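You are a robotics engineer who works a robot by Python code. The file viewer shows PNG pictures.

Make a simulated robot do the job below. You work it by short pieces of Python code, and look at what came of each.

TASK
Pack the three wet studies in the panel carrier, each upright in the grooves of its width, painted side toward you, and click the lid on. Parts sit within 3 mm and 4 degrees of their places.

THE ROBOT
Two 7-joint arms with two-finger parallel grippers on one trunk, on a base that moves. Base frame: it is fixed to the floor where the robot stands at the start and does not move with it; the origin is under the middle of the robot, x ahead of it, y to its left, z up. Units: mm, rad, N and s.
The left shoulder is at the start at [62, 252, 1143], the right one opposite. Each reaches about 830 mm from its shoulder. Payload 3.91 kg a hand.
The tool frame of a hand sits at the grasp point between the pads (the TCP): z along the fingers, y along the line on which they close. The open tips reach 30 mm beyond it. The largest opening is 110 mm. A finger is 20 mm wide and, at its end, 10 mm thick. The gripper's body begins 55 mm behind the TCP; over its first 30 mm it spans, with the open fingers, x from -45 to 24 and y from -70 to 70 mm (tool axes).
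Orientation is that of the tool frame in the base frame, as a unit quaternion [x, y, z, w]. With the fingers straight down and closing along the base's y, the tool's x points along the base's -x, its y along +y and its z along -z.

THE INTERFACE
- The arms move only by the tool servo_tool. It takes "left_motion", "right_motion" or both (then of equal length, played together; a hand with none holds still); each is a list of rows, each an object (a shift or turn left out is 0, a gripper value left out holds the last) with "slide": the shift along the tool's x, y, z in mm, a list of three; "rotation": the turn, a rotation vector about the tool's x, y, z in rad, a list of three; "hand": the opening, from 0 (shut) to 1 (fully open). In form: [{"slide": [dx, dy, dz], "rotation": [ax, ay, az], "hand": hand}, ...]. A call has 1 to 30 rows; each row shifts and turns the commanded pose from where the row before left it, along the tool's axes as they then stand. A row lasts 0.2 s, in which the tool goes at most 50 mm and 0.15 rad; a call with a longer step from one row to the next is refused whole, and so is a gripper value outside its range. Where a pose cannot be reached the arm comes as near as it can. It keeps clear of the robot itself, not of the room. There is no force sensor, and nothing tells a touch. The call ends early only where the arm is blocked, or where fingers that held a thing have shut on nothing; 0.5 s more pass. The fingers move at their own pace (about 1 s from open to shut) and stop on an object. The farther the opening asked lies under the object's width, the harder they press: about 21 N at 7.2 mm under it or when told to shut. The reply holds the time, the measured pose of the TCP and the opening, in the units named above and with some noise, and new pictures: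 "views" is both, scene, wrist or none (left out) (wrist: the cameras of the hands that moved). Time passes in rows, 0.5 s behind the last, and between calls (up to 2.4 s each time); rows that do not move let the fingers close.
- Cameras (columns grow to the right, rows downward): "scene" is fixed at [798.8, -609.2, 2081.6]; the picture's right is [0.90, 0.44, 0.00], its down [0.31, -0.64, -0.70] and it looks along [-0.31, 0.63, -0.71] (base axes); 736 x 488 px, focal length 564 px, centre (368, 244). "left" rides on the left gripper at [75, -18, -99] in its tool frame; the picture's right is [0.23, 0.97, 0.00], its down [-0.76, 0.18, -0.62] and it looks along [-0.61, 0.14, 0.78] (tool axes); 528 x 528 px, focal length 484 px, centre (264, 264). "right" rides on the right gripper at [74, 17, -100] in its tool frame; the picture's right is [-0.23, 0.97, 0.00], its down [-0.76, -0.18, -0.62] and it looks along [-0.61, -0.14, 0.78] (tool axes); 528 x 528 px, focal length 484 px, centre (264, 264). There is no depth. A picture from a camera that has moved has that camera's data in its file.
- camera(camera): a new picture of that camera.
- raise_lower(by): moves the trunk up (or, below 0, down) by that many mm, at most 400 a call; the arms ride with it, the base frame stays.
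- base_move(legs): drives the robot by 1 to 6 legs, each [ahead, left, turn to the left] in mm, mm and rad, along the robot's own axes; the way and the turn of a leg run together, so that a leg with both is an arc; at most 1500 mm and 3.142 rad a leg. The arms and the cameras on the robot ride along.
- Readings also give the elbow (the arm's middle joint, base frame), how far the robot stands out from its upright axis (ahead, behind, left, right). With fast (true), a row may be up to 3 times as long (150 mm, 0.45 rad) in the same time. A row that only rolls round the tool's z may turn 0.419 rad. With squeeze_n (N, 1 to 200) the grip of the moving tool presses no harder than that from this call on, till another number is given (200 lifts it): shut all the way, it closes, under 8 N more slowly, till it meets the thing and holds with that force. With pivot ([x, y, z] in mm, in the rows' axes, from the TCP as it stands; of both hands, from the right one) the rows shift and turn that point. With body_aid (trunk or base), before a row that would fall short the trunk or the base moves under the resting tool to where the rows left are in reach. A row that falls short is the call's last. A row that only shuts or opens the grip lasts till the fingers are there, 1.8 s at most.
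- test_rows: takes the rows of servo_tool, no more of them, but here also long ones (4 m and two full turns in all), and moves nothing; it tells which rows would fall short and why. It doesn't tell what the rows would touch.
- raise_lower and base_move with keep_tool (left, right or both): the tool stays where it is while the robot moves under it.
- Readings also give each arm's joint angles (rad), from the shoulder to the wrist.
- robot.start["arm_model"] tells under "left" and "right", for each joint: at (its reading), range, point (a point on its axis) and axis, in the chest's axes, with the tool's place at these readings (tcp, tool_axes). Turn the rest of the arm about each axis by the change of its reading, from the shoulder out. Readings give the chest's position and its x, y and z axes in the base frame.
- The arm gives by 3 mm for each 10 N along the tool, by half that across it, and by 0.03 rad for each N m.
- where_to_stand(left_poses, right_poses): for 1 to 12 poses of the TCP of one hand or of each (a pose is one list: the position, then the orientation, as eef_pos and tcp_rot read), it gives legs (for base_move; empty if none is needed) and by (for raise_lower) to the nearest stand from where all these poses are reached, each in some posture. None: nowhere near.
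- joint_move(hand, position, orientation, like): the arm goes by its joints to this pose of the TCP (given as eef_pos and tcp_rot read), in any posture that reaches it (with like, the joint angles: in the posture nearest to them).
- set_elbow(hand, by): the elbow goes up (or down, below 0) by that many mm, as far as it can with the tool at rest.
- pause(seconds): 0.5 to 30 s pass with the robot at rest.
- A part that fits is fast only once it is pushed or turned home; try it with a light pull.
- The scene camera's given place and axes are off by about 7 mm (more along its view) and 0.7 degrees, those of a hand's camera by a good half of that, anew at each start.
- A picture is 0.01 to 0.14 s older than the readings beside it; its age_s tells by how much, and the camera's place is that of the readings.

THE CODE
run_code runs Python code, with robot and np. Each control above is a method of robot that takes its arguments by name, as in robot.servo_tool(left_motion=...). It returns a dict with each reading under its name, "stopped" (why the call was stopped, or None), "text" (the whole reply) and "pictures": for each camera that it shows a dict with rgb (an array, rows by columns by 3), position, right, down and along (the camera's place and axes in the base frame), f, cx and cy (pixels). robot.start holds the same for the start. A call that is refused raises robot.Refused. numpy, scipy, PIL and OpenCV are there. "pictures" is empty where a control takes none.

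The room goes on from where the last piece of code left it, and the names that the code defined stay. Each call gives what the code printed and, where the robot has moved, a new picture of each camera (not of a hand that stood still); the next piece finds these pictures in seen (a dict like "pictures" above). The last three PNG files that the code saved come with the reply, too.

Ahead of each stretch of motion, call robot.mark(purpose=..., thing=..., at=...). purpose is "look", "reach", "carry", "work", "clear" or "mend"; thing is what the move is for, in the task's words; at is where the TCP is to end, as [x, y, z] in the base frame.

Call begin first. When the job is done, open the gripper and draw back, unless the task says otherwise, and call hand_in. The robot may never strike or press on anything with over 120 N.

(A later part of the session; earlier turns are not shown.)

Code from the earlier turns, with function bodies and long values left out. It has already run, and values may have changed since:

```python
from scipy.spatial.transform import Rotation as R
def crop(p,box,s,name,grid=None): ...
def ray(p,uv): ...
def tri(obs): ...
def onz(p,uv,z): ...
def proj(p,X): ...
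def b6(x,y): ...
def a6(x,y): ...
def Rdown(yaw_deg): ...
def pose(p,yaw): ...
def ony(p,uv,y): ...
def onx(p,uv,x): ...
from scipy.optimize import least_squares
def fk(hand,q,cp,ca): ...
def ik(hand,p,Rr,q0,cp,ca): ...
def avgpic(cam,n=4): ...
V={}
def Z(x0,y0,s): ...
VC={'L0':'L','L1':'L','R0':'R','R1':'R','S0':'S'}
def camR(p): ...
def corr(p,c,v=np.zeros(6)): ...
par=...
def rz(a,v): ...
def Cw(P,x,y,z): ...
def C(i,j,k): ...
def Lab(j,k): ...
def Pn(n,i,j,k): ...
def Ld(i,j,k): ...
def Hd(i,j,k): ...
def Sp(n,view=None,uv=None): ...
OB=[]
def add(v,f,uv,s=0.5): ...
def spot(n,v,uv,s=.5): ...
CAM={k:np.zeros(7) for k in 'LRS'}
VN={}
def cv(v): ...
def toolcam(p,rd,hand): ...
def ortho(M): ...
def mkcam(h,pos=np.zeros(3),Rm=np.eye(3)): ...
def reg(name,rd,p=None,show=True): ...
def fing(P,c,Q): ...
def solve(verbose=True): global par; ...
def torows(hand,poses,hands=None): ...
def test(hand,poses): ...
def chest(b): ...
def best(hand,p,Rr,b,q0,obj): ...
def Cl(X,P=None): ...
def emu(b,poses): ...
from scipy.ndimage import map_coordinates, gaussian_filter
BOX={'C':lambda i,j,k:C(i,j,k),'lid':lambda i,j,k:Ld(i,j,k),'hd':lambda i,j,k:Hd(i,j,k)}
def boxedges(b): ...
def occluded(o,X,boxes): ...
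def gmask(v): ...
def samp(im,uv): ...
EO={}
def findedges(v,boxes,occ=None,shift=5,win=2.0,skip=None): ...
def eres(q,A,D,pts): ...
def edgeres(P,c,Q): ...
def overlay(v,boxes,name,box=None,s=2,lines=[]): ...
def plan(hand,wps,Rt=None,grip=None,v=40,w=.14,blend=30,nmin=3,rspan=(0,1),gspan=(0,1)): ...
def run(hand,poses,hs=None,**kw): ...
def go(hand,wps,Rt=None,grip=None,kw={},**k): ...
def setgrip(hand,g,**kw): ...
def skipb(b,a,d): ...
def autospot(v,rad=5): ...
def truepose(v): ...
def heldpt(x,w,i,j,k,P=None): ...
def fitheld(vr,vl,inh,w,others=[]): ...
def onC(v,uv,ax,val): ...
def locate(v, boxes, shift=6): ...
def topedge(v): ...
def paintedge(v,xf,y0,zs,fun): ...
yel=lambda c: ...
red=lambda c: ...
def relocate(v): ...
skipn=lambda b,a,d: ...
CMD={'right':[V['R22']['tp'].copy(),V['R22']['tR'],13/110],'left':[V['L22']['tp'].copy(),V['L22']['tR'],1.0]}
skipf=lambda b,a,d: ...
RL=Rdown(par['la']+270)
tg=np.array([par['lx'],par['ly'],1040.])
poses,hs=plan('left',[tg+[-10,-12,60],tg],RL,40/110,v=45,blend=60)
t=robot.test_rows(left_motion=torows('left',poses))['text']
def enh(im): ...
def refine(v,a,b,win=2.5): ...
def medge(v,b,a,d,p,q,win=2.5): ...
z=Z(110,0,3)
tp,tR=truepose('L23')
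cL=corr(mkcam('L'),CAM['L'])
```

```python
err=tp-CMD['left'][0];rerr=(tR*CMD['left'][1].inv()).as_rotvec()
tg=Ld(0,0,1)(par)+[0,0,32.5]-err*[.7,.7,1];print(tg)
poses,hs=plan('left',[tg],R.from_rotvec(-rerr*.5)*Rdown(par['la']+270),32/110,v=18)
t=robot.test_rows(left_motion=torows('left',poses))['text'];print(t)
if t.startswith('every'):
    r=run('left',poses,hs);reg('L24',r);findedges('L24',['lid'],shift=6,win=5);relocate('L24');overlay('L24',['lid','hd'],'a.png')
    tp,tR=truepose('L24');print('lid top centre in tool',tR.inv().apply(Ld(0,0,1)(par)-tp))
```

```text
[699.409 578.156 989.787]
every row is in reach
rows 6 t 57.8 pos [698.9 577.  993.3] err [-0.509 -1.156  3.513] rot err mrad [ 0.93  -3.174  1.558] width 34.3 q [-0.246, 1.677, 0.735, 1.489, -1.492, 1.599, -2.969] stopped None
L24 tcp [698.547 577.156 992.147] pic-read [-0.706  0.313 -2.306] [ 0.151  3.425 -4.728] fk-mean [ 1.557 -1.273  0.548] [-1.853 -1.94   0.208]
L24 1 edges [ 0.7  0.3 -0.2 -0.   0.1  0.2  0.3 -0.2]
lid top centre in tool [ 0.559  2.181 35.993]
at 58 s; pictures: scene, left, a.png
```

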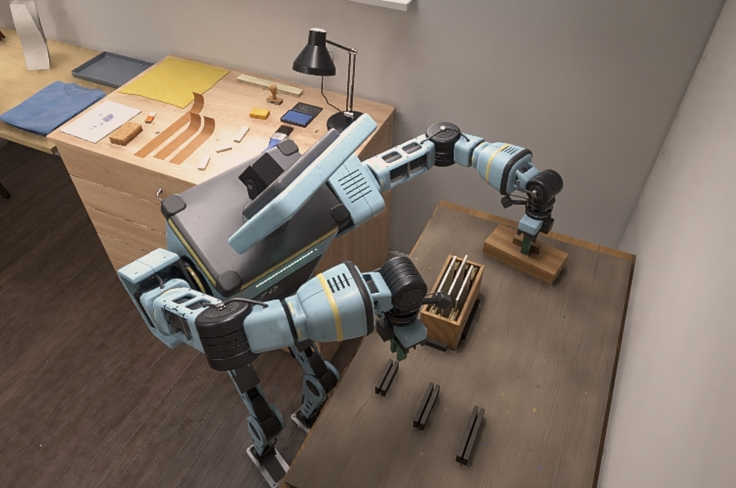

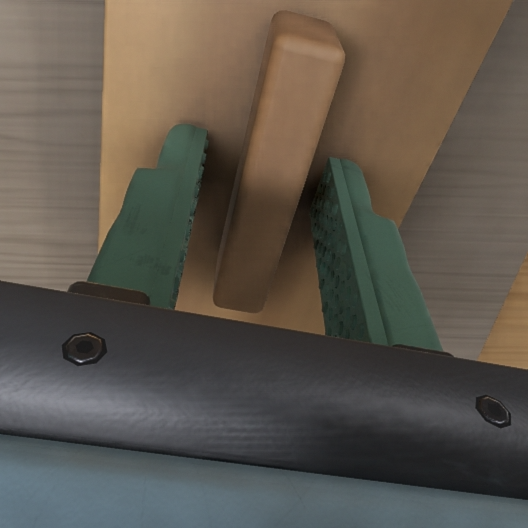

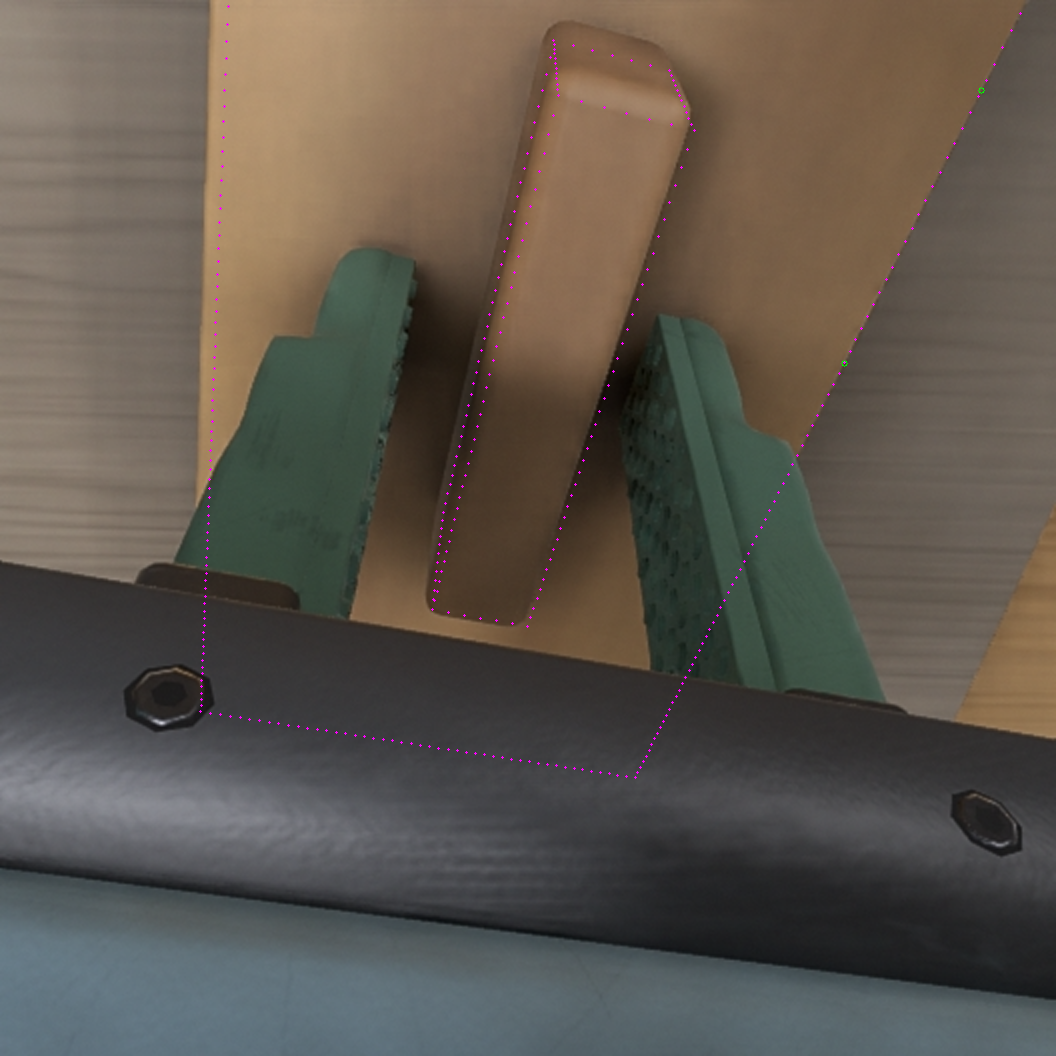

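```python
z=Z(0,0,2)
EO['L24']=[medge('L24','lid',(1,-1,1),(1,1,1),z(210,10),z(197,480)),medge('L24','lid',(-1,-1,1),(-1,1,1),z(1022,10),z(803,445)),
 medge('L24','hd',(-1,-1,1),(-1,1,1),z(678,160),z(535,600))]
solve()
tp,tR=truepose('L24');print('lid top centre in tool',tR.inv().apply(Ld(0,0,1)(par)-tp));overlay('L24',['lid','hd'],'a.png')
crop(enh(V['L24']['rgb']),(190,0,370,330),4,'b.png',20)
```

```text
zt=911.85±0.8 cx=577.03±0.2 cy=305.78±0.3 cyaw=1.55±0.1 cW=95.85±0.2 cL=209.31±0.3 cH=103.08±0.3 ph=129.00±0.4 pt=3.98±0.0 p1x=513.56±0.3 p1y=53.99±0.3 p1a=1.52±0.1 p1w=119.84±0.3 p2x=624.16±0.3 p2y=26.86±0.4 p2a=1.53±0.1 p2w=149.30±0.3 p3x=734.38±0.4 p3y=4.98±0.5 p3a=1.52±0.1 p3w=179.50±0.4 lx=698.35±0.6 ly=579.38±0.5 la=-100.34±0.1 lW=96.41±0.3 lL=208.74±0.6 lH=45.22±0.4 hW=15.46±0.2 hL=78.44±0.6 hH=24.80±0.4 labw=100.26±0.3 labz0=45.24±0.5 labz1=75.91±0.5 fw=9.51±0.1 fo=55.19±0.2 fz=29.89±0.5
L [0.762 5.653 5.419] [-0.187 -0.031 -0.264] 0.0001
R [ 2.691 -0.065  3.772] [ 0.034 -0.122 -0.009] -0.0008
S [-0.398 -5.106 11.051] [ 0.212 -0.119  0.507] -0.0002
  R16 [-0.07   0.036  0.183] [-0.093 -0.154 -0.175]
  R18 [ 0.006 -0.51  -0.716] [-0.591  0.214 -0.672]
  R19 [-0.122 -0.264  0.19 ] [-0.302 -0.085  0.119]
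  R21 [ 0.177 -0.192 -1.146] [ 0.273  0.099 -0.024]
  L21 [ 0.181 -0.837  0.413] [ 0.618 -0.763 -0.462]
  L22 [-0.515 -0.535  0.369] [-0.449 -0.138 -0.284]
  L23 [ 0.719  0.895 -1.534] [-0.184  1.012  0.381]
  L24 [ 0.383  1.148 -1.599] [0.203 0.49  0.602]
rms 0.7279658832471518 cost 138.42499060272428
10 S0 [482.667 252.333] [-0.082  1.379]
84 L1 [298.667 320.333] [ 0.299 -1.94 ]
90 L1 [356.167 321.667] [-0.201 -1.745]
lid top centre in tool [ 0.856  0.863 33.458]
at 58 s; pictures: a.png, b.png
```

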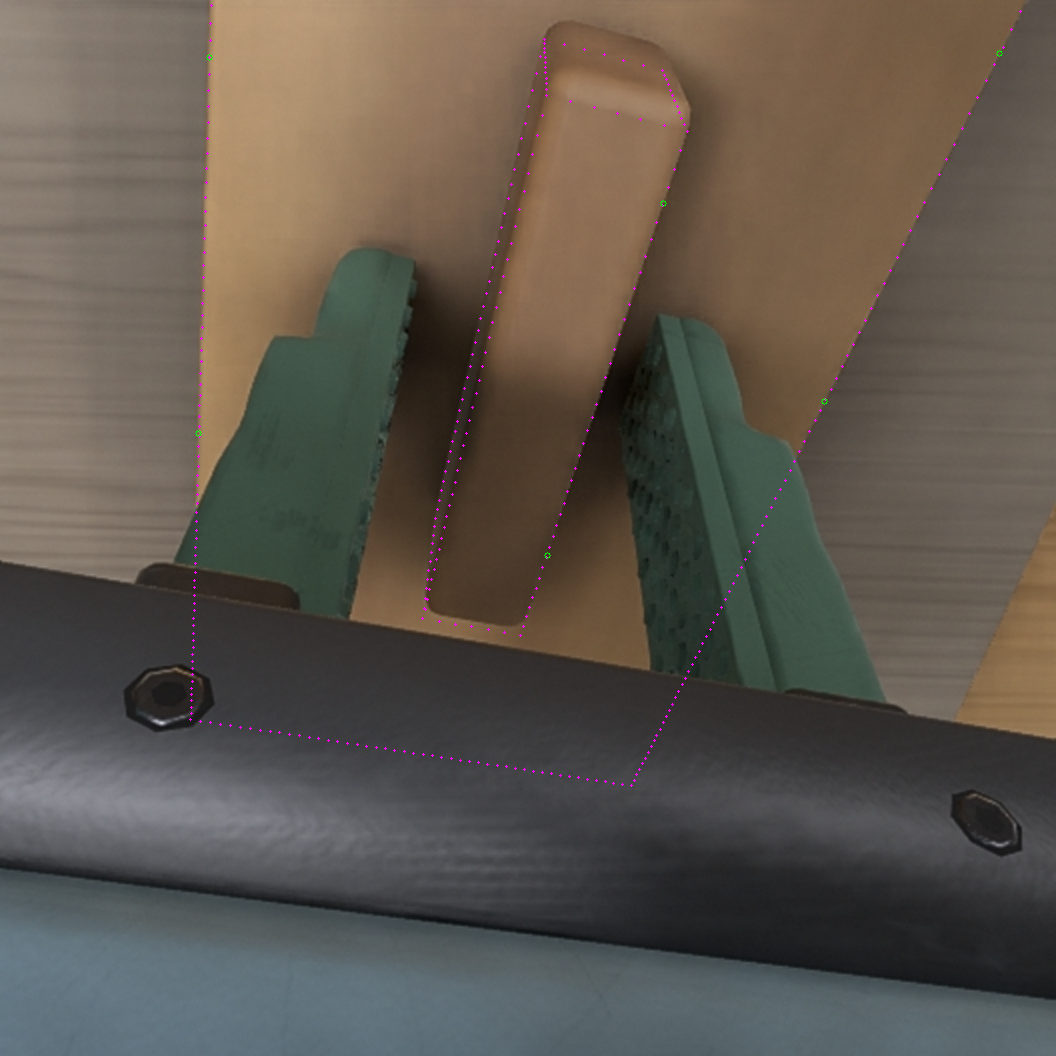

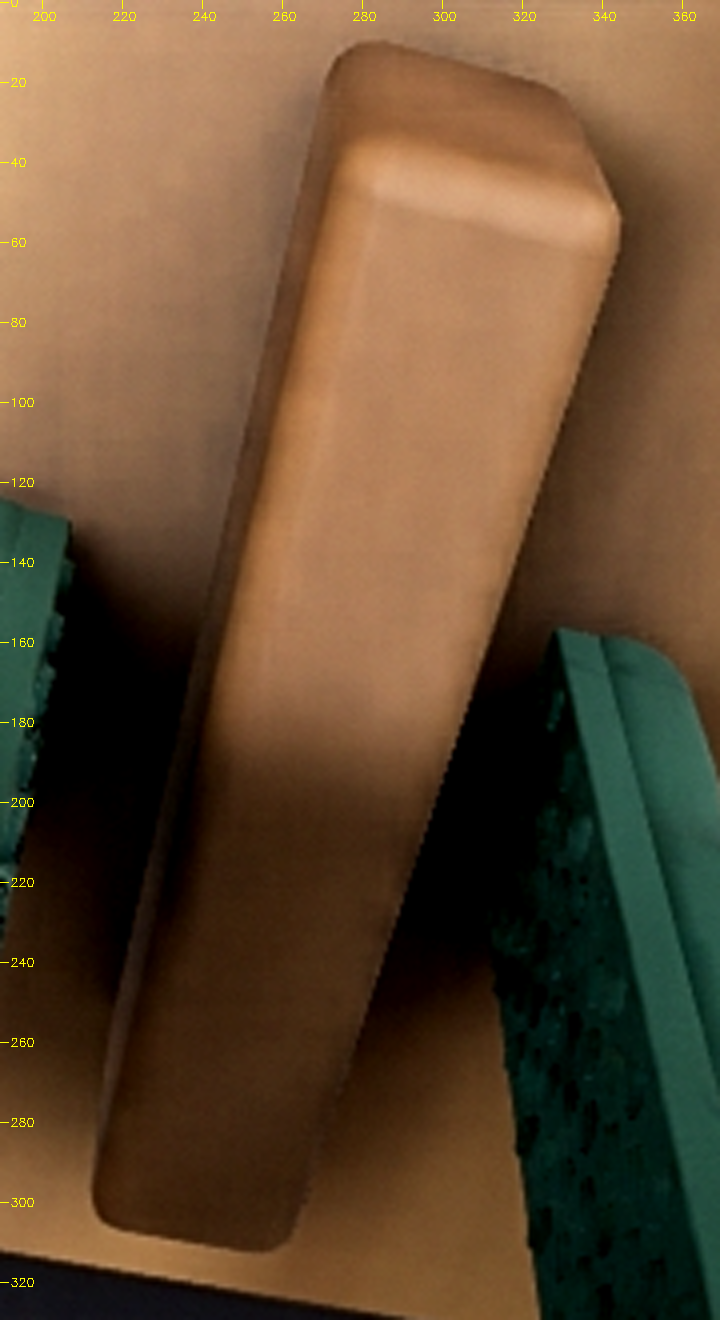

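```python
r=setgrip('left',0);reg('L25',r);print(r['text'])
crop(enh(V['L25']['rgb']),(190,0,370,330),4,'b.png',20)
```

```text
rows 1 t 58.6 pos [699.1 577.1 993.7] err [-0.309 -1.056  3.913] rot err mrad [ 0.751 -5.166  1.559] width 15.7 q [-0.244, 1.676, 0.735, 1.491, -1.494, 1.599, -2.967] stopped None
L25 tcp [699.336 576.546 993.264] pic-read [ 0.472 -1.109 -0.872] [-1.422  3.588 -4.04 ] fk-mean [ 1.272 -1.001 -0.439] [-0.18  -1.808  0.382]
t: 58.6
left_eef_pos: [699.1, 577.1, 993.7]
left_tcp_rot: [0.089, 0.996, 0.0, 0.004]
left_width: 15.7
left_joint angles: [-0.244, 1.676, 0.735, 1.491, -1.494, 1.599, -2.967]
left_elbow: [402.7, 654.3, 1167.8]
right_eef_pos: [555.4, 10.2, 1139.8]
right_tcp_rot: [0.885, 0.465, 0.0, 0.001]
right_width: 13.1
right_joint angles: [2.545, 0.065, -1.721, 1.299, -1.049, 1.609, -0.129]
right_elbow: [332.8, -199.5, 1301.5]
left joints allow a turn about the tool's z of: [0.0, -5.934]
trunk travel left (down, up): [-406.0, 108.0]
robot x, y, heading: [85.5, 151.4, -0.362]
stands out: [549.0, 289.0, 673.0, 316.0]
chest position: [128.5, 136.5, 1150.4]
chest axes: [[0.8383, -0.3188, -0.4424], [0.3556, 0.9346, 0.0003], [0.4134, -0.1576, 0.8968]]
at 59 s; pictures: scene, left, b.png
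```

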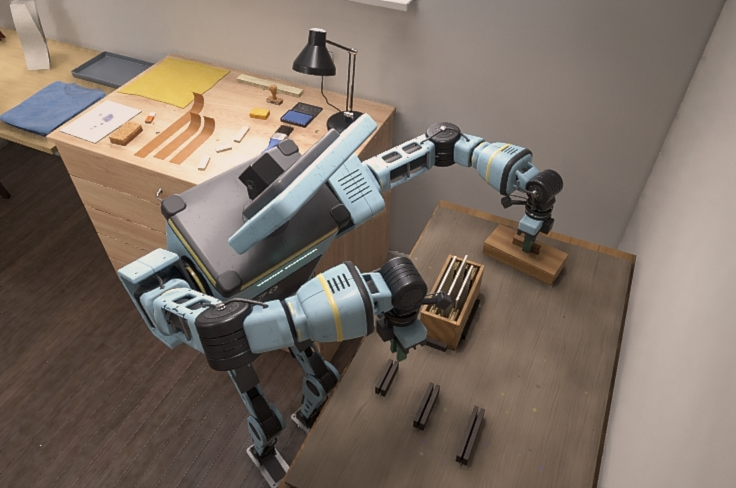

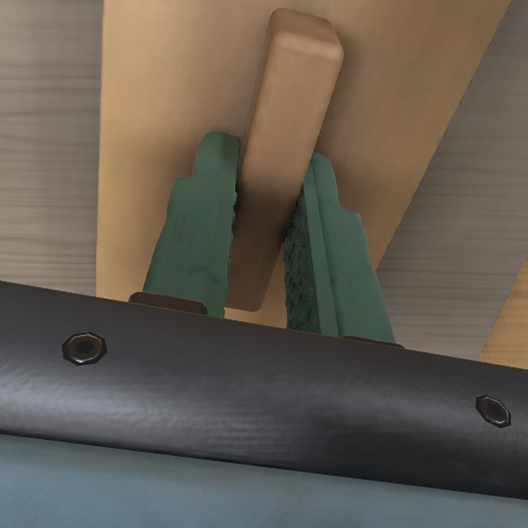

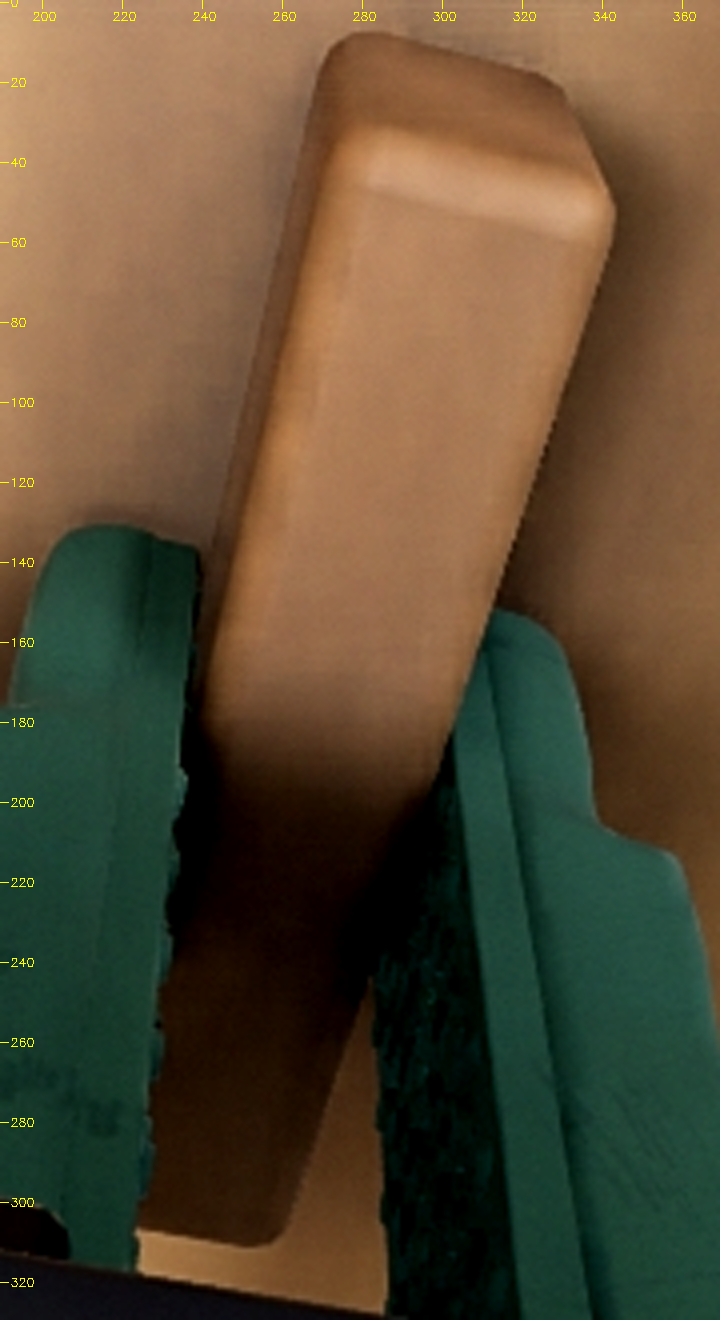

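```python
z4=Z(190,0,4);z3=Z(110,0,3);z2=Z(0,0,2)
# lid frame here = tool-like axes: origin at top centre, x toward the camera, z down
def LE(v):
    if v=='L23': return {'l-':refine(v,z3(57,10),z3(33,480)),'l+':refine(v,z3(942,10),z3(763,470)),'lf':refine(v,z3(180,888),z3(555,953)),'h+':refine(v,z3(581,90),z3(436,640)),'h-':refine(v,z3(424,40),z3(308,630)),'hf':refine(v,z3(325,670),z3(405,685),2)}
    if v=='L24': return {'l-':refine(v,z2(210,10),z2(197,480)),'l+':refine(v,z2(1022,10),z2(803,445)),'h+':refine(v,z4(604,300),z4(307,1200)),'h-':refine(v,z4(320,110),z4(200,620)),'hf':refine(v,z4(125,1230),z4(250,1251)),'hn':refine(v,z4(400,45),z4(530,82))}
    return {'l-':refine(v,(103.5,5),(96.5,280),4),'l+':refine(v,(507,5),(381,262),4),'h+':refine(v,z4(597,300),z4(445,760),4),'h-':refine(v,z4(312,100),z4(215,520),4),'hf':refine(v,z4(150,1230),z4(245,1246),4),'hn':refine(v,z4(395,35),z4(525,72),4)}
def lidres(cam,pose_,E,dm):
    hL,hH,rr_,lW,lL=dm;Rm=R.from_rotvec(pose_[3:]);T=lambda p:pose_[:3]+Rm.apply(p);b=.8;out=[]
    segs={'l-':([(50,-lW/2+b,b),(-30,-lW/2+b,b)],b),'l+':([(40,lW/2-b,b),(-30,lW/2-b,b)],b),'lf':([(-lL/2+b,-20,b),(-lL/2+b,40,b)],b),
      'h+':([(35,8-rr_,-hH+rr_),(-25,8-rr_,-hH+rr_)],rr_),'h-':([(35,-8+rr_,-rr_),(0,-8+rr_,-rr_)],rr_),'hf':([(-hL/2+rr_,0,-hH+rr_)],rr_),'hn':([(hL/2-rr_,0,-rr_)],rr_)}
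    for k,pts in E.items():
        n=np.cross(ray(cam,pts[0])[1],ray(cam,pts[1])[1]);n/=np.linalg.norm(n)
        if n@(T([0,0,-12])-cam['position'])<0: n=-n
        for p in segs[k][0]: out.append((n@(T(p)-cam['position'])-segs[k][1])/.15)
    return np.array(out)
EE={v:LE(v) for v in ('L23','L24','L25')};cL=corr(mkcam('L'),CAM['L'])
def f(x):
    dm=x[:5];ps=x[5:].reshape(3,6);o=[(dm-[80,25,2,96,210])/[1.5,1.5,.7,.5,1]];W=[]
    for v,p in zip(EE,ps):
        o.append(lidres(cL,p,EE[v],dm));Rw=V[v]['tR']*R.from_rotvec(p[3:]);W.append(np.r_[V[v]['tp']+V[v]['tR'].apply(p[:3]),(Rw*Rdown(169.7).inv()).as_rotvec()]);o.append(W[-1][3:5]/.002)
    o+=[(W[0]-W[1])/[1,1,1,1,1,.002],(W[2]-W[1])/[.7,1,.7,1,1,.01]];f.W=W
    return np.concatenate(o)
rr=least_squares(f,np.r_[80,25,2,96,210,-1,-3,83,0,0,0,1,1,34,0,0,0,1,0,34,0,0,0]);sd=np.sqrt(np.diag(np.linalg.inv(rr.jac.T@rr.jac)))
print(rr.x[:5],sd[:5]);print(rr.x[5:].reshape(3,6)*[1,1,1,1e3,1e3,1e3]);print(sd[-6:]);print(np.array(f.W));print(rr.fun.round(1))
LDM=rr.x[:5].copy();LIN=rr.x[-6:].copy()
```

```text
[ 80.77   25.215   2.327  96.493 210.608] [0.443 0.676 0.605 0.334 0.775]
[[-0.657 -3.243 82.156  2.146 -6.688  1.011]
 [ 3.053  0.793 32.74   0.43   4.025 -0.677]
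 [ 3.505  0.251 32.881  0.209  5.954  0.49 ]]
[0.326 0.08  0.486 0.002 0.002 0.002]
[[696.431 578.717 959.308  -0.002  -0.     -0.001]
 [695.826 578.469 959.394  -0.     -0.     -0.   ]
 [696.136 577.374 960.361  -0.001  -0.     -0.001]]
[ 0.5  0.1  0.5  1.   0.6  2.3  1.8 -2.  -0.5  0.4 -0.2 -2.  -0.8 -5.7 -3.5 -0.3 -0.8 -0.2 -0.5 -0.3 -0.1  0.   0.1  0.6  0.6  0.7 -0.1  0.1 -0.1
 -0.1 -0.4  0.2 -0.2  0.1  0.5  0.6  0.5  0.8  0.3  0.1 -0.3 -0.1  0.6  0.2 -0.1 -0.  -0.  -0.3  0.4 -1.1  1.4 -0.  -0.  -0.1]
at 59 s; pictures: none, as the robot has not moved
```

```python
Rlid=Rdown(270+par['cyaw']);Rt=Rlid*R.from_rotvec(LIN[3:]).inv()
def tcp_for(topz): return np.array([577.1,306.2,topz])-Rt.apply(LIN[:3])
p0=CMD['left'][0];tg=tcp_for(1108);print(tg)
poses,hs=plan('left',[[p0[0],p0[1],1040],[p0[0]-18,p0[1]-35,1160],[tg[0]+3,tg[1]+10,1160],tg],Rt,v=35,w=.13,blend=35,rspan=(.07,.92))
for p,Q in poses:
    cs=np.array([Cl(p+Q.apply([LIN[0]+i*105*s,j*48,82])) for i in (-1,1) for j in (-1,1) for s in (0,.5,1)]);near=((np.abs(cs[:,0])<75)&(np.abs(cs[:,1])<130)).any()
    print(p.round(),near,cs[:,2].min().round())
t=robot.test_rows(left_motion=torows('left',poses))['text'];print(t)
if t.startswith('every'):
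    robot.mark(purpose='carry',thing='lid',at=tcp_for(1060).tolist())
    r=run('left',poses);reg('L26',r);V['S26']=robot.camera(camera='scene')['pictures']['scene'];crop(V['S26'],(400,205,520,355),7,'a.png',10)
```

```text
[ 577.267  309.515 1140.901]
[699. 578. 997.] False 3.0
[ 699.  578. 1014.] False 20.0
[ 698.  576. 1040.] False 46.0
[ 696.  571. 1065.] False 71.0
[ 692.  564. 1090.] False 95.0
[ 688.  557. 1114.] False 120.0
[ 684.  548. 1138.] False 144.0
[ 676.  532. 1155.] True 161.0
[ 666.  509. 1160.] True 166.0
[ 655.  486. 1160.] True 166.0
[ 645.  462. 1160.] True 166.0
[ 634.  439. 1160.] True 166.0
[ 624.  415. 1160.] True 166.0
[ 613.  392. 1160.] True 166.0
[ 602.  368. 1160.] True 166.0
[ 592.  345. 1160.] True 165.0
[ 582.  322. 1156.] True 162.0
[ 578.  312. 1145.] True 151.0
[ 577.  310. 1141.] True 146.0
every row is in reach
rows 19 t 62.7 pos [ 577.6  309.1 1141.1] err [ 0.333 -0.415  0.199] rot err mrad [ 3.895  4.014 -2.01 ] width 15.7 q [-0.089, 2.114, 0.913, 2.0, -1.033, 1.635, -0.363] stopped None
L26 tcp [ 577.96   308.866 1140.252] pic-read [ 0.721 -0.468 -1.697] [-2.945  0.215 -0.872] fk-mean [0.473 0.194 2.026] [ 0.004 -0.868  2.102]
at 63 s; pictures: scene, left, a.png
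```

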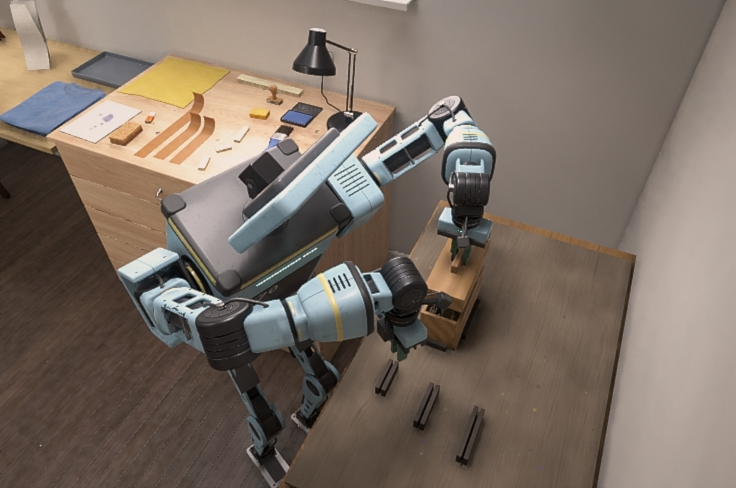

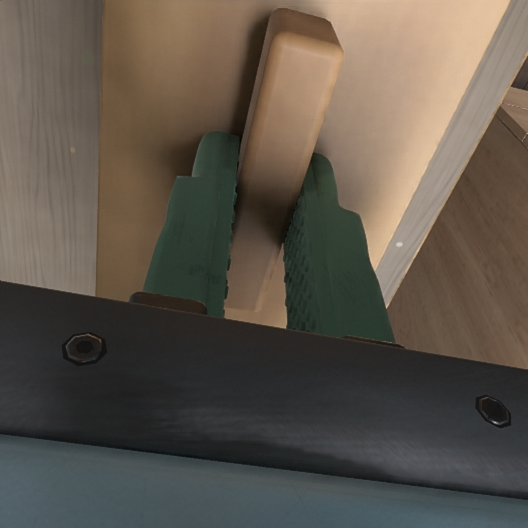

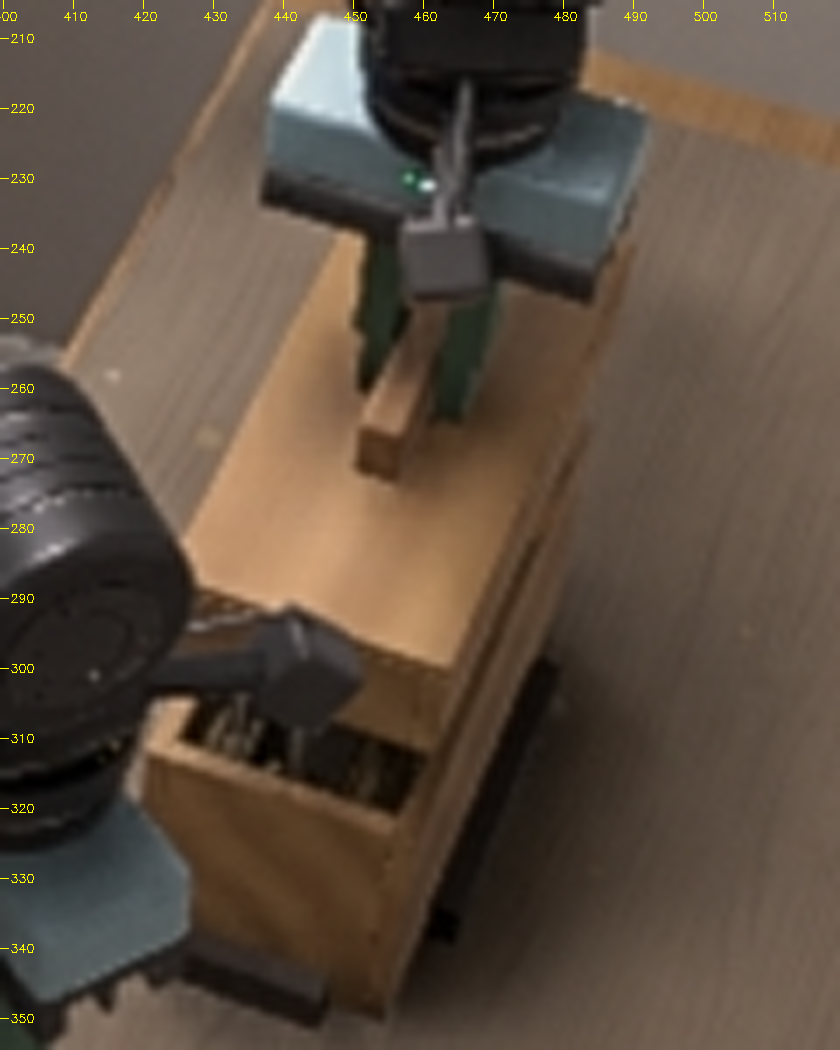

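```python
spot('sm','L1',(256.6,246));spot('sm','L21',(124.7,284.1));spot('sm','S0',(506.6,295.1),.8)
ALL=[]
autospot('L26');EO['L26']=[]
EO['L23']=[];EO['L24']=[];OB[:]=[o for o in OB if o[0] not in ('L23','L24')]
solve()
def lidpose(v):
    E=LE(v);rr=least_squares(lambda p:np.r_[lidres(cL,p,E,LDM),(p-LIN)/[1,1,1,.01,.01,.01]],LIN,loss='soft_l1');tp,tR=truepose(v)
    top=tp+tR.apply(rr.x[:3]);Rw=tR*R.from_rotvec(rr.x[3:]);bot=top+Rw.apply([0,0,45])
    print(v,'in hand',rr.x*[1,1,1,1e3,1e3,1e3],'res',np.abs(rr.fun).max().round(1));print(' top',Cl(top),'bottom',Cl(bot),'rot mrad',(Rw*Rdown(270+par['cyaw']).inv()).as_rotvec()*1000)
    BOX['HL']=lambda i,j,k:(lambda P:top+Rw.apply([-j*105,-i*48,(1-k)*45]))
    return top,Rw
top,Rw=lidpose('L26');VN['S26']=VN['S0'];overlay('S26',['C','HL'],'a.png',box=(410,230,500,355),s=9)
```

```text
L26 sm [ 72.799 150.059] [7.255 2.647] 1.5
zt=910.86±0.9 cx=577.10±0.2 cy=306.21±0.3 cyaw=1.55±0.1 cW=96.08±0.2 cL=209.81±0.3 cH=103.62±0.4 ph=129.66±0.4 pt=3.99±0.0 p1x=513.49±0.3 p1y=53.89±0.3 p1a=1.52±0.1 p1w=120.01±0.3 p2x=624.28±0.3 p2y=26.76±0.4 p2a=1.54±0.1 p2w=149.50±0.3 p3x=734.75±0.4 p3y=4.81±0.5 p3a=1.53±0.1 p3w=179.78±0.4 lx=699.09±0.7 ly=580.69±0.8 la=-100.20±0.2 lW=95.98±0.4 lL=209.85±0.8 lH=44.71±0.4 hW=14.17±0.4 hL=78.98±0.6 hH=25.05±0.5 labw=100.47±0.3 labz0=45.56±0.5 labz1=76.34±0.5 fw=9.54±0.1 fo=55.40±0.2 fz=29.93±0.5
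L [0.72  5.918 4.565] [-0.14  -0.005 -0.292] 0.0008
R [2.715 0.077 3.384] [ 0.09  -0.119 -0.007] -0.0003
S [-0.767 -6.298  8.561] [ 0.173 -0.11   0.528] -0.0004
  R19 [-0.146 -0.069  0.018] [-0.095 -0.091 -0.014]
  R21 [ 0.137  0.016 -1.269] [ 0.482  0.101 -0.006]
  L21 [-0.032 -0.43   0.305] [ 0.447 -0.21  -0.47 ]
  L22 [-0.489 -0.417  0.307] [-0.456 -0.14  -0.116]
  L23 [-0.  0. -0.] [0. 0. 0.]
  L24 [-0.  0.  0.] [0. 0. 0.]
  L25 [-0.  0.  0.] [ 0.  0. -0.]
  L26 [0.133 0.181 0.144] [-0.243 -0.229 -0.149]
rms 0.6843110163590775 cost 115.88396191308378
10 S0 [482.667 252.333] [-0.05   1.311]
84 L1 [298.667 320.333] [ 0.507 -1.331]
90 L1 [356.167 321.667] [ 0.138 -1.559]
L26 in hand [ 3.473  0.246 32.924  3.208  1.93   0.307] res 1.6
 top [  0.709  -0.343 196.598] bottom [  0.671  -0.034 151.599] rot mrad [ 6.828  1.024 -2.458]
at 63 s; pictures: a.png
```

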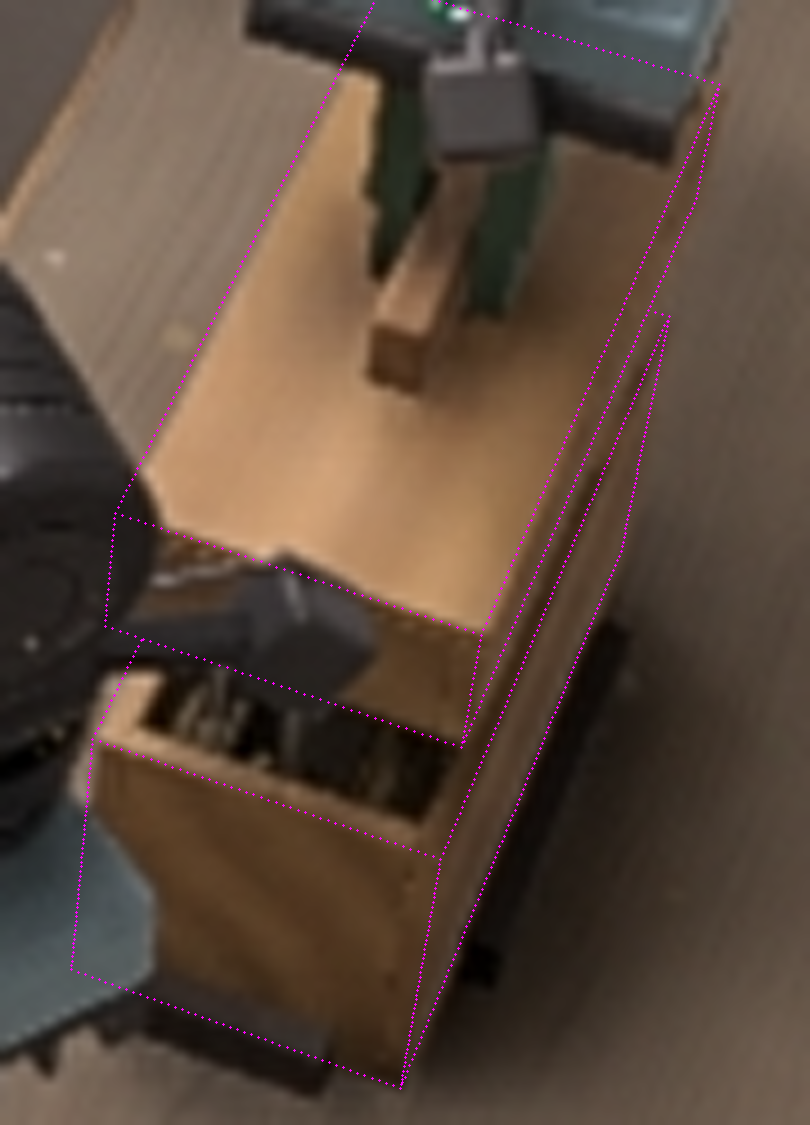

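```python
def blob(v,uv):
    im=np.asarray(V[v]['rgb'],float);x0,y0=int(uv[0])-7,int(uv[1])-7;pt=gaussian_filter(im[y0:y0+15,x0:x0+15],(.8,.8,0)).mean(-1);d=pt-np.median(pt);w=np.clip(d-d.max()*.5,0,None);yy,xx=np.mgrid[:15,:15];return np.array([x0+.5+(w*xx).sum()/w.sum(),y0+.5+(w*yy).sum()/w.sum()])
o=blob('L26',(399,244));print(o,o-proj(cv('L26'),Sp('sa')(par)));spot('sa','L26',o);solve(False);top,Rw=lidpose('L26')
e=Cl(top+Rw.apply([0,0,45]));rv=(Rw*Rdown(270+par['cyaw']).inv()).as_rotvec()
assert np.abs(e[:2]).max()<2.5
dR=R.from_rotvec(-rv*.75);p0,Q,_=CMD['left'];lever=np.array([0,0,78.])
tg=p0-rz(par['cyaw'],(e[0],e[1],0))*.8+dR.apply(lever)-lever+[0,0,-40];print(tg)
r=go('left',[tg],dR*Q,v=10);reg('L27',r);V['S27']=robot.camera(camera='scene')['pictures']['scene'];VN['S27']=VN['S0']
EO['L27']=[];autospot('L27');relocate('L27');top,Rw=lidpose('L27');overlay('S27',['C','HL'],'a.png',box=(410,230,500,355),s=9);crop(V['S27'],(410,230,500,355),9,'b.png')
```

```text
[399.433 244.429] [-0.165 -0.725]
L26 in hand [ 3.473  0.246 32.924  3.208  1.93   0.307] res 1.6
 top [  0.636  -0.25  196.867] bottom [  0.584   0.069 151.868] rot mrad [ 7.055  1.351 -2.757]
[ 576.722  309.86  1100.9  ]
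rows 7 t 64.4 pos [ 577.1  309.2 1101.5] err [ 0.378 -0.66   0.6  ] rot err mrad [0.737 2.069 4.395] width 15.7 q [-0.127, 2.08, 0.864, 2.079, -1.103, 1.548, -0.328] stopped None
L27 tcp [ 576.579  309.135 1101.119] pic-read [-1.042 -0.131 -0.762] [-0.014  0.372 -3.46 ] fk-mean [-0.479 -0.316  0.93 ] [ 1.737 -1.331  0.598]
L27 sm [ 49.953 178.398] [-1.629  1.306] 1.6
L27 0 edges [ 0.7 -0.7  0.2  0.4  0.5  0.3  0.4 -0.3]
L27 in hand [ 3.468  0.243 32.845  4.017  2.195 -0.238] res 1.2
 top [ -1.315  -1.052 156.955] bottom [ -1.234  -1.119 111.955] rot mrad [-1.445 -1.833  5.512]
at 64 s; pictures: scene, left, a.png, b.png
```

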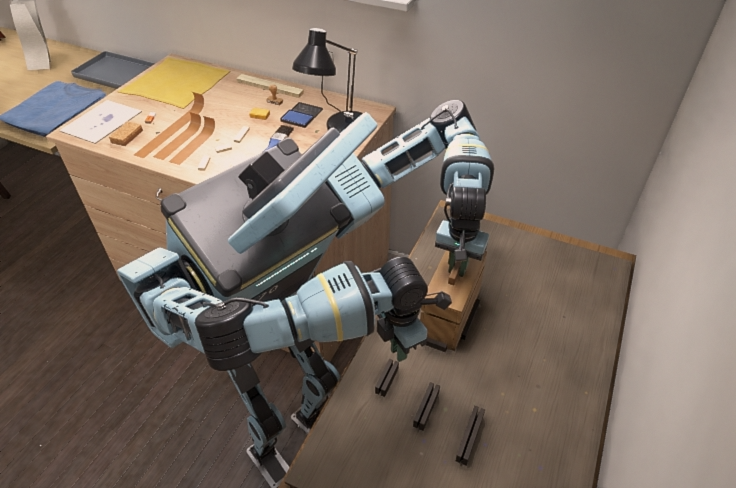

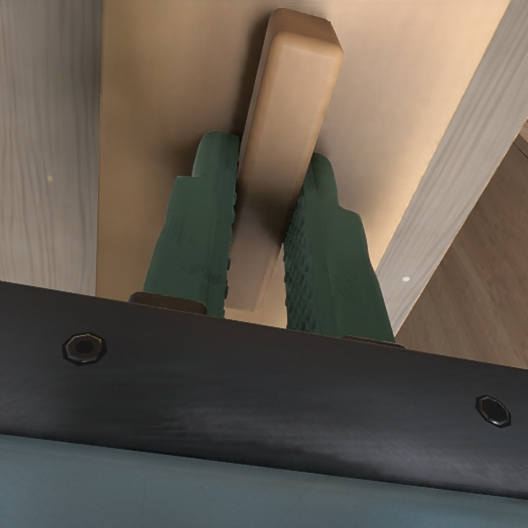

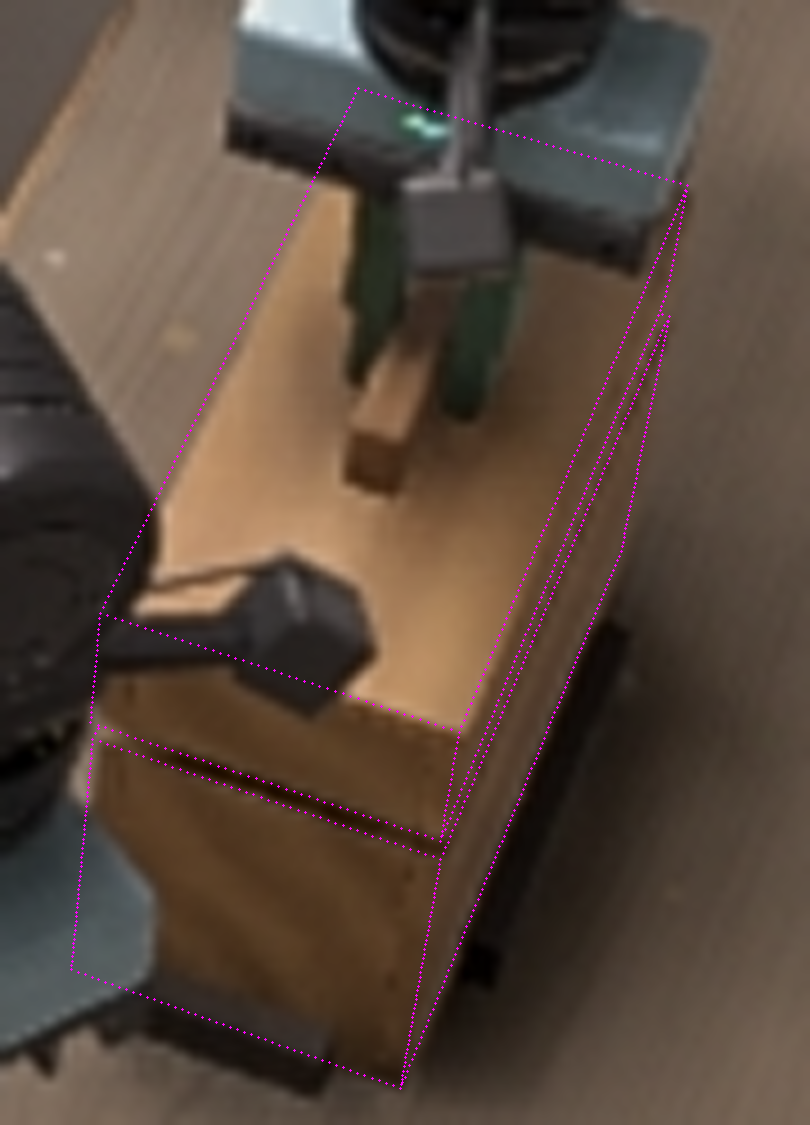

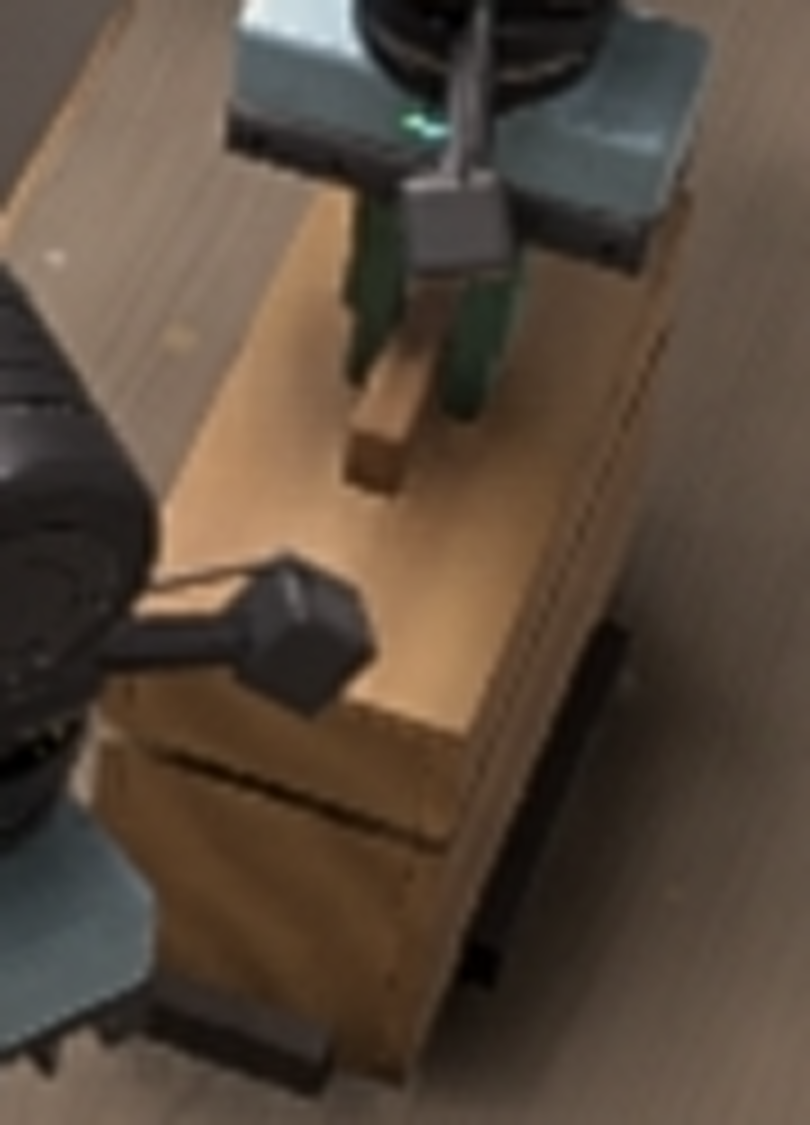

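```python
o=blob('L27',(406,279));spot('sa','L27',o);solve(False);top,Rw=lidpose('L27')
def sedge(v,f,a,d,t0,t1):
    A,D=f(*a)(par),f(*d)(par);c=cv('S0');p,q=proj(c,A+(D-A)*t0),proj(c,A+(D-A)*t1);pts=refine(v,p,q,1.5);return np.array([Cl(onz(c,u,(A+(D-A)*t)[2]))[:2] for u,t in zip(pts,(t0,t1))]).ravel()
def scheck(v):
    print('lid left',sedge(v,BOX['HL'],(-1,-1,1),(-1,1,1),.25,.8),'right',sedge(v,BOX['HL'],(1,-1,1),(1,1,1),.03,.5),'front',sedge(v,BOX['HL'],(-1,-1,1),(1,-1,1),.72,.96))
print('box left',sedge('S0',C,(-1,-1,1),(-1,1,1),.25,.8),'right',sedge('S0',C,(1,-1,1),(1,1,1),.03,.5),'front',sedge('S0',C,(-1,-1,1),(1,-1,1),.72,.96));scheck('S27')
```

```text
L27 in hand [ 3.468  0.243 32.845  4.017  2.195 -0.238] res 1.2
 top [ -1.131  -0.955 156.826] bottom [ -1.039  -1.016 111.827] rot mrad [-1.304 -2.069  5.435]
box left [-47.602 -41.527 -46.88   50.628] right [ 48.214 -89.187  48.739 -10.362] front [  23.488 -105.441   41.932 -105.455]
lid left [-46.108 -43.241 -47.423  49.254] right [ 49.08  -90.12   47.435 -11.05 ] front [  22.925 -106.489   41.355 -106.443]
at 64 s; pictures: none, as the robot has not moved
```

```python
p0,Q,_=CMD['left'];Q2=R.from_rotvec([0,0,-.005])*Q;d=np.array([.6,.9,0])
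robot.mark(purpose='work',thing='lid',at=(p0+d+[0,0,-10]).tolist())
r=run('left',[(p0+d+[0,0,-zz],Q2) for zz in (1.5,4,6.5,8.5,10)])
def look(n):
    global top,Rw
    reg(f'L{n}',r);V[f'S{n}']=robot.camera(camera='scene')['pictures']['scene'];VN[f'S{n}']=VN['S0'];v=f'L{n}'
    EO[v]=[];autospot(v);spot('sa',v,blob(v,proj(cv(v),Sp('sa')(par))));relocate(v);top,Rw=lidpose(v);scheck(f'S{n}');crop(V[f'S{n}'],(410,230,500,355),9,'b.png')
look(28)
```

```text
rows 5 t 65.9 pos [ 577.2  311.4 1092.7] err [-0.122  0.64   1.8  ] rot err mrad [5.005 0.708 0.911] width 15.7 q [-0.138, 2.073, 0.852, 2.089, -1.122, 1.534, -0.333] stopped None
L28 tcp [ 577.342  310.76  1092.398] pic-read [ 0.284 -1.28  -0.604] [-2.147  1.763 -2.106] fk-mean [-0.424 -0.432  0.866] [ 1.331 -0.77   2.387]
L28 sm [ 47.868 183.546] [-1.893  1.134] 1.6
L28 0 edges [ 0.9 -0.6  0.3  0.4  0.6  0.2  0.4 -0.2  0.  -0.1]
L28 in hand [ 3.491  0.226 32.798  3.952  3.66  -1.524] res 1.5
 top [ -0.634   0.601 148.131] bottom [ -0.523   0.612 103.131] rot mrad [ 0.303 -2.454 -0.832]
lid left [-47.818 -41.013 -46.045  50.964] right [ 48.425 -88.802  47.47   -9.759] front [  22.775 -105.272   41.221 -105.623]
at 66 s; pictures: scene, left, b.png
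```

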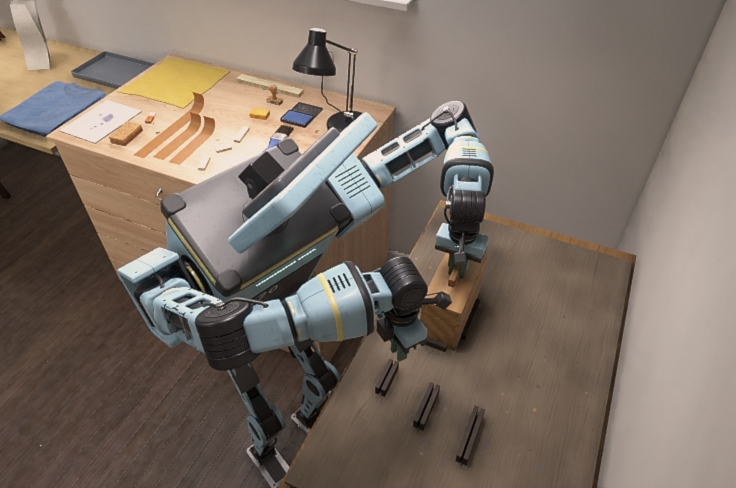

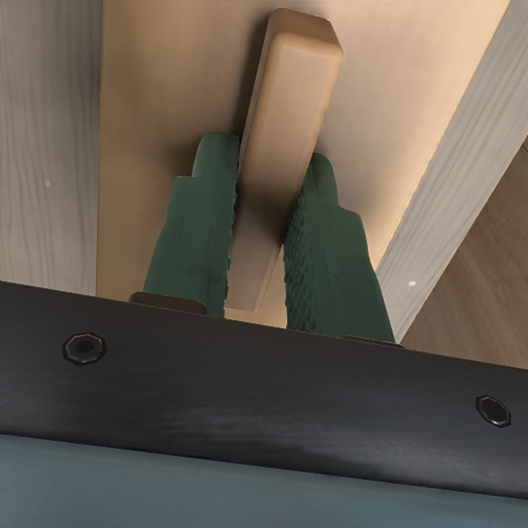

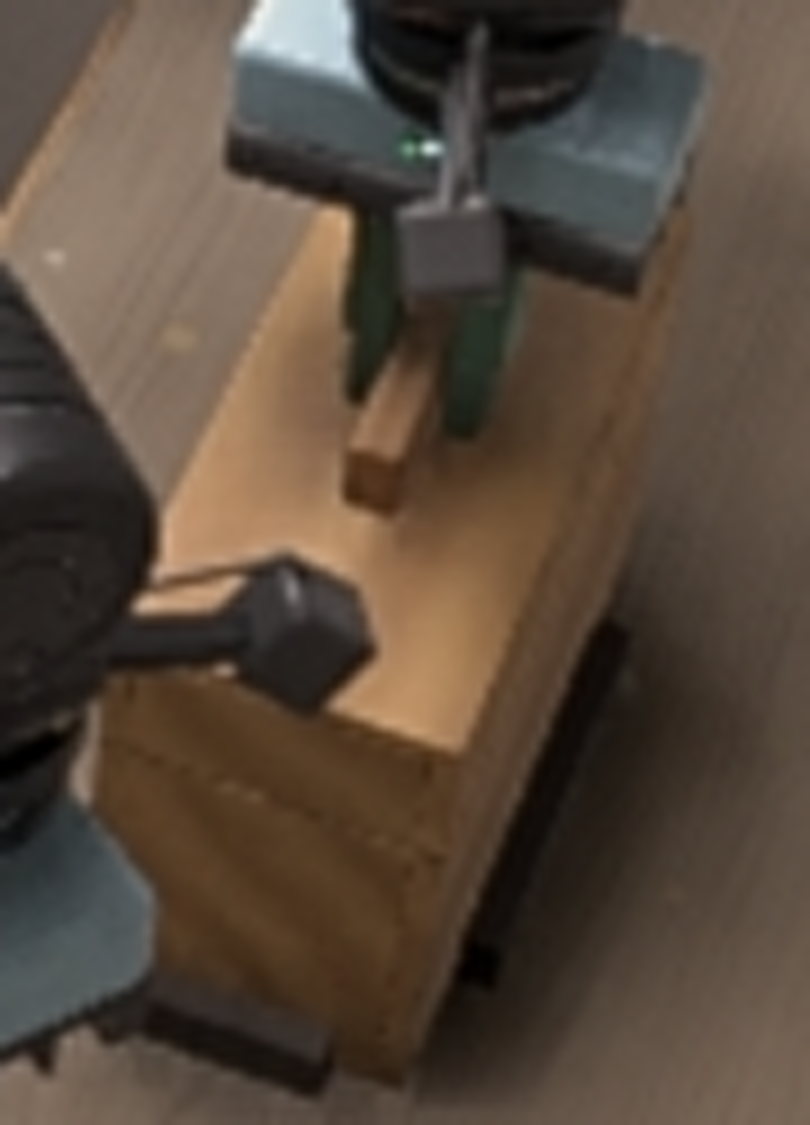

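```python
pseat,Q,_=CMD['left'];pseat=pseat.copy()
robot.mark(purpose='work',thing='lid',at=pseat.tolist())
r=run('left',[(pseat+[0,0,-zz],Q) for zz in (2.5,5,7.5,10,10)]);look(29)
```

```text
rows 5 t 67.0 pos [ 577.1  310.4 1090.5] err [-0.222 -0.36   9.6  ] rot err mrad [ 5.006  0.709 -1.917] width 15.7 q [-0.141, 2.073, 0.848, 2.087, -1.124, 1.529, -0.337] stopped None
L29 tcp [ 577.079  310.891 1090.357] pic-read [-0.043  0.982 -0.285] [-2.637 -0.561  0.146] fk-mean [-0.35   0.004  1.108] [-0.178  0.691  3.642]
L29 sm [ 47.624 184.265] [-1.354  0.183] 1.6
L29 0 edges [ 0.8 -0.1 -0.1  0.1  0.6 -0.   0.  -0.   0.3 -0.1]
L29 in hand [ 3.459  0.233 32.808  3.656  3.476 -1.428] res 1.6
 top [ -0.829   0.955 146.62 ] bottom [ -0.676   0.982 101.621] rot mrad [ 0.694 -3.379 -2.418]
lid left [-47.119 -40.764 -46.311  51.419] right [ 48.335 -88.549  47.57   -9.524] front [  22.409 -104.905   40.828 -104.826]
at 67 s; pictures: scene, b.png
```

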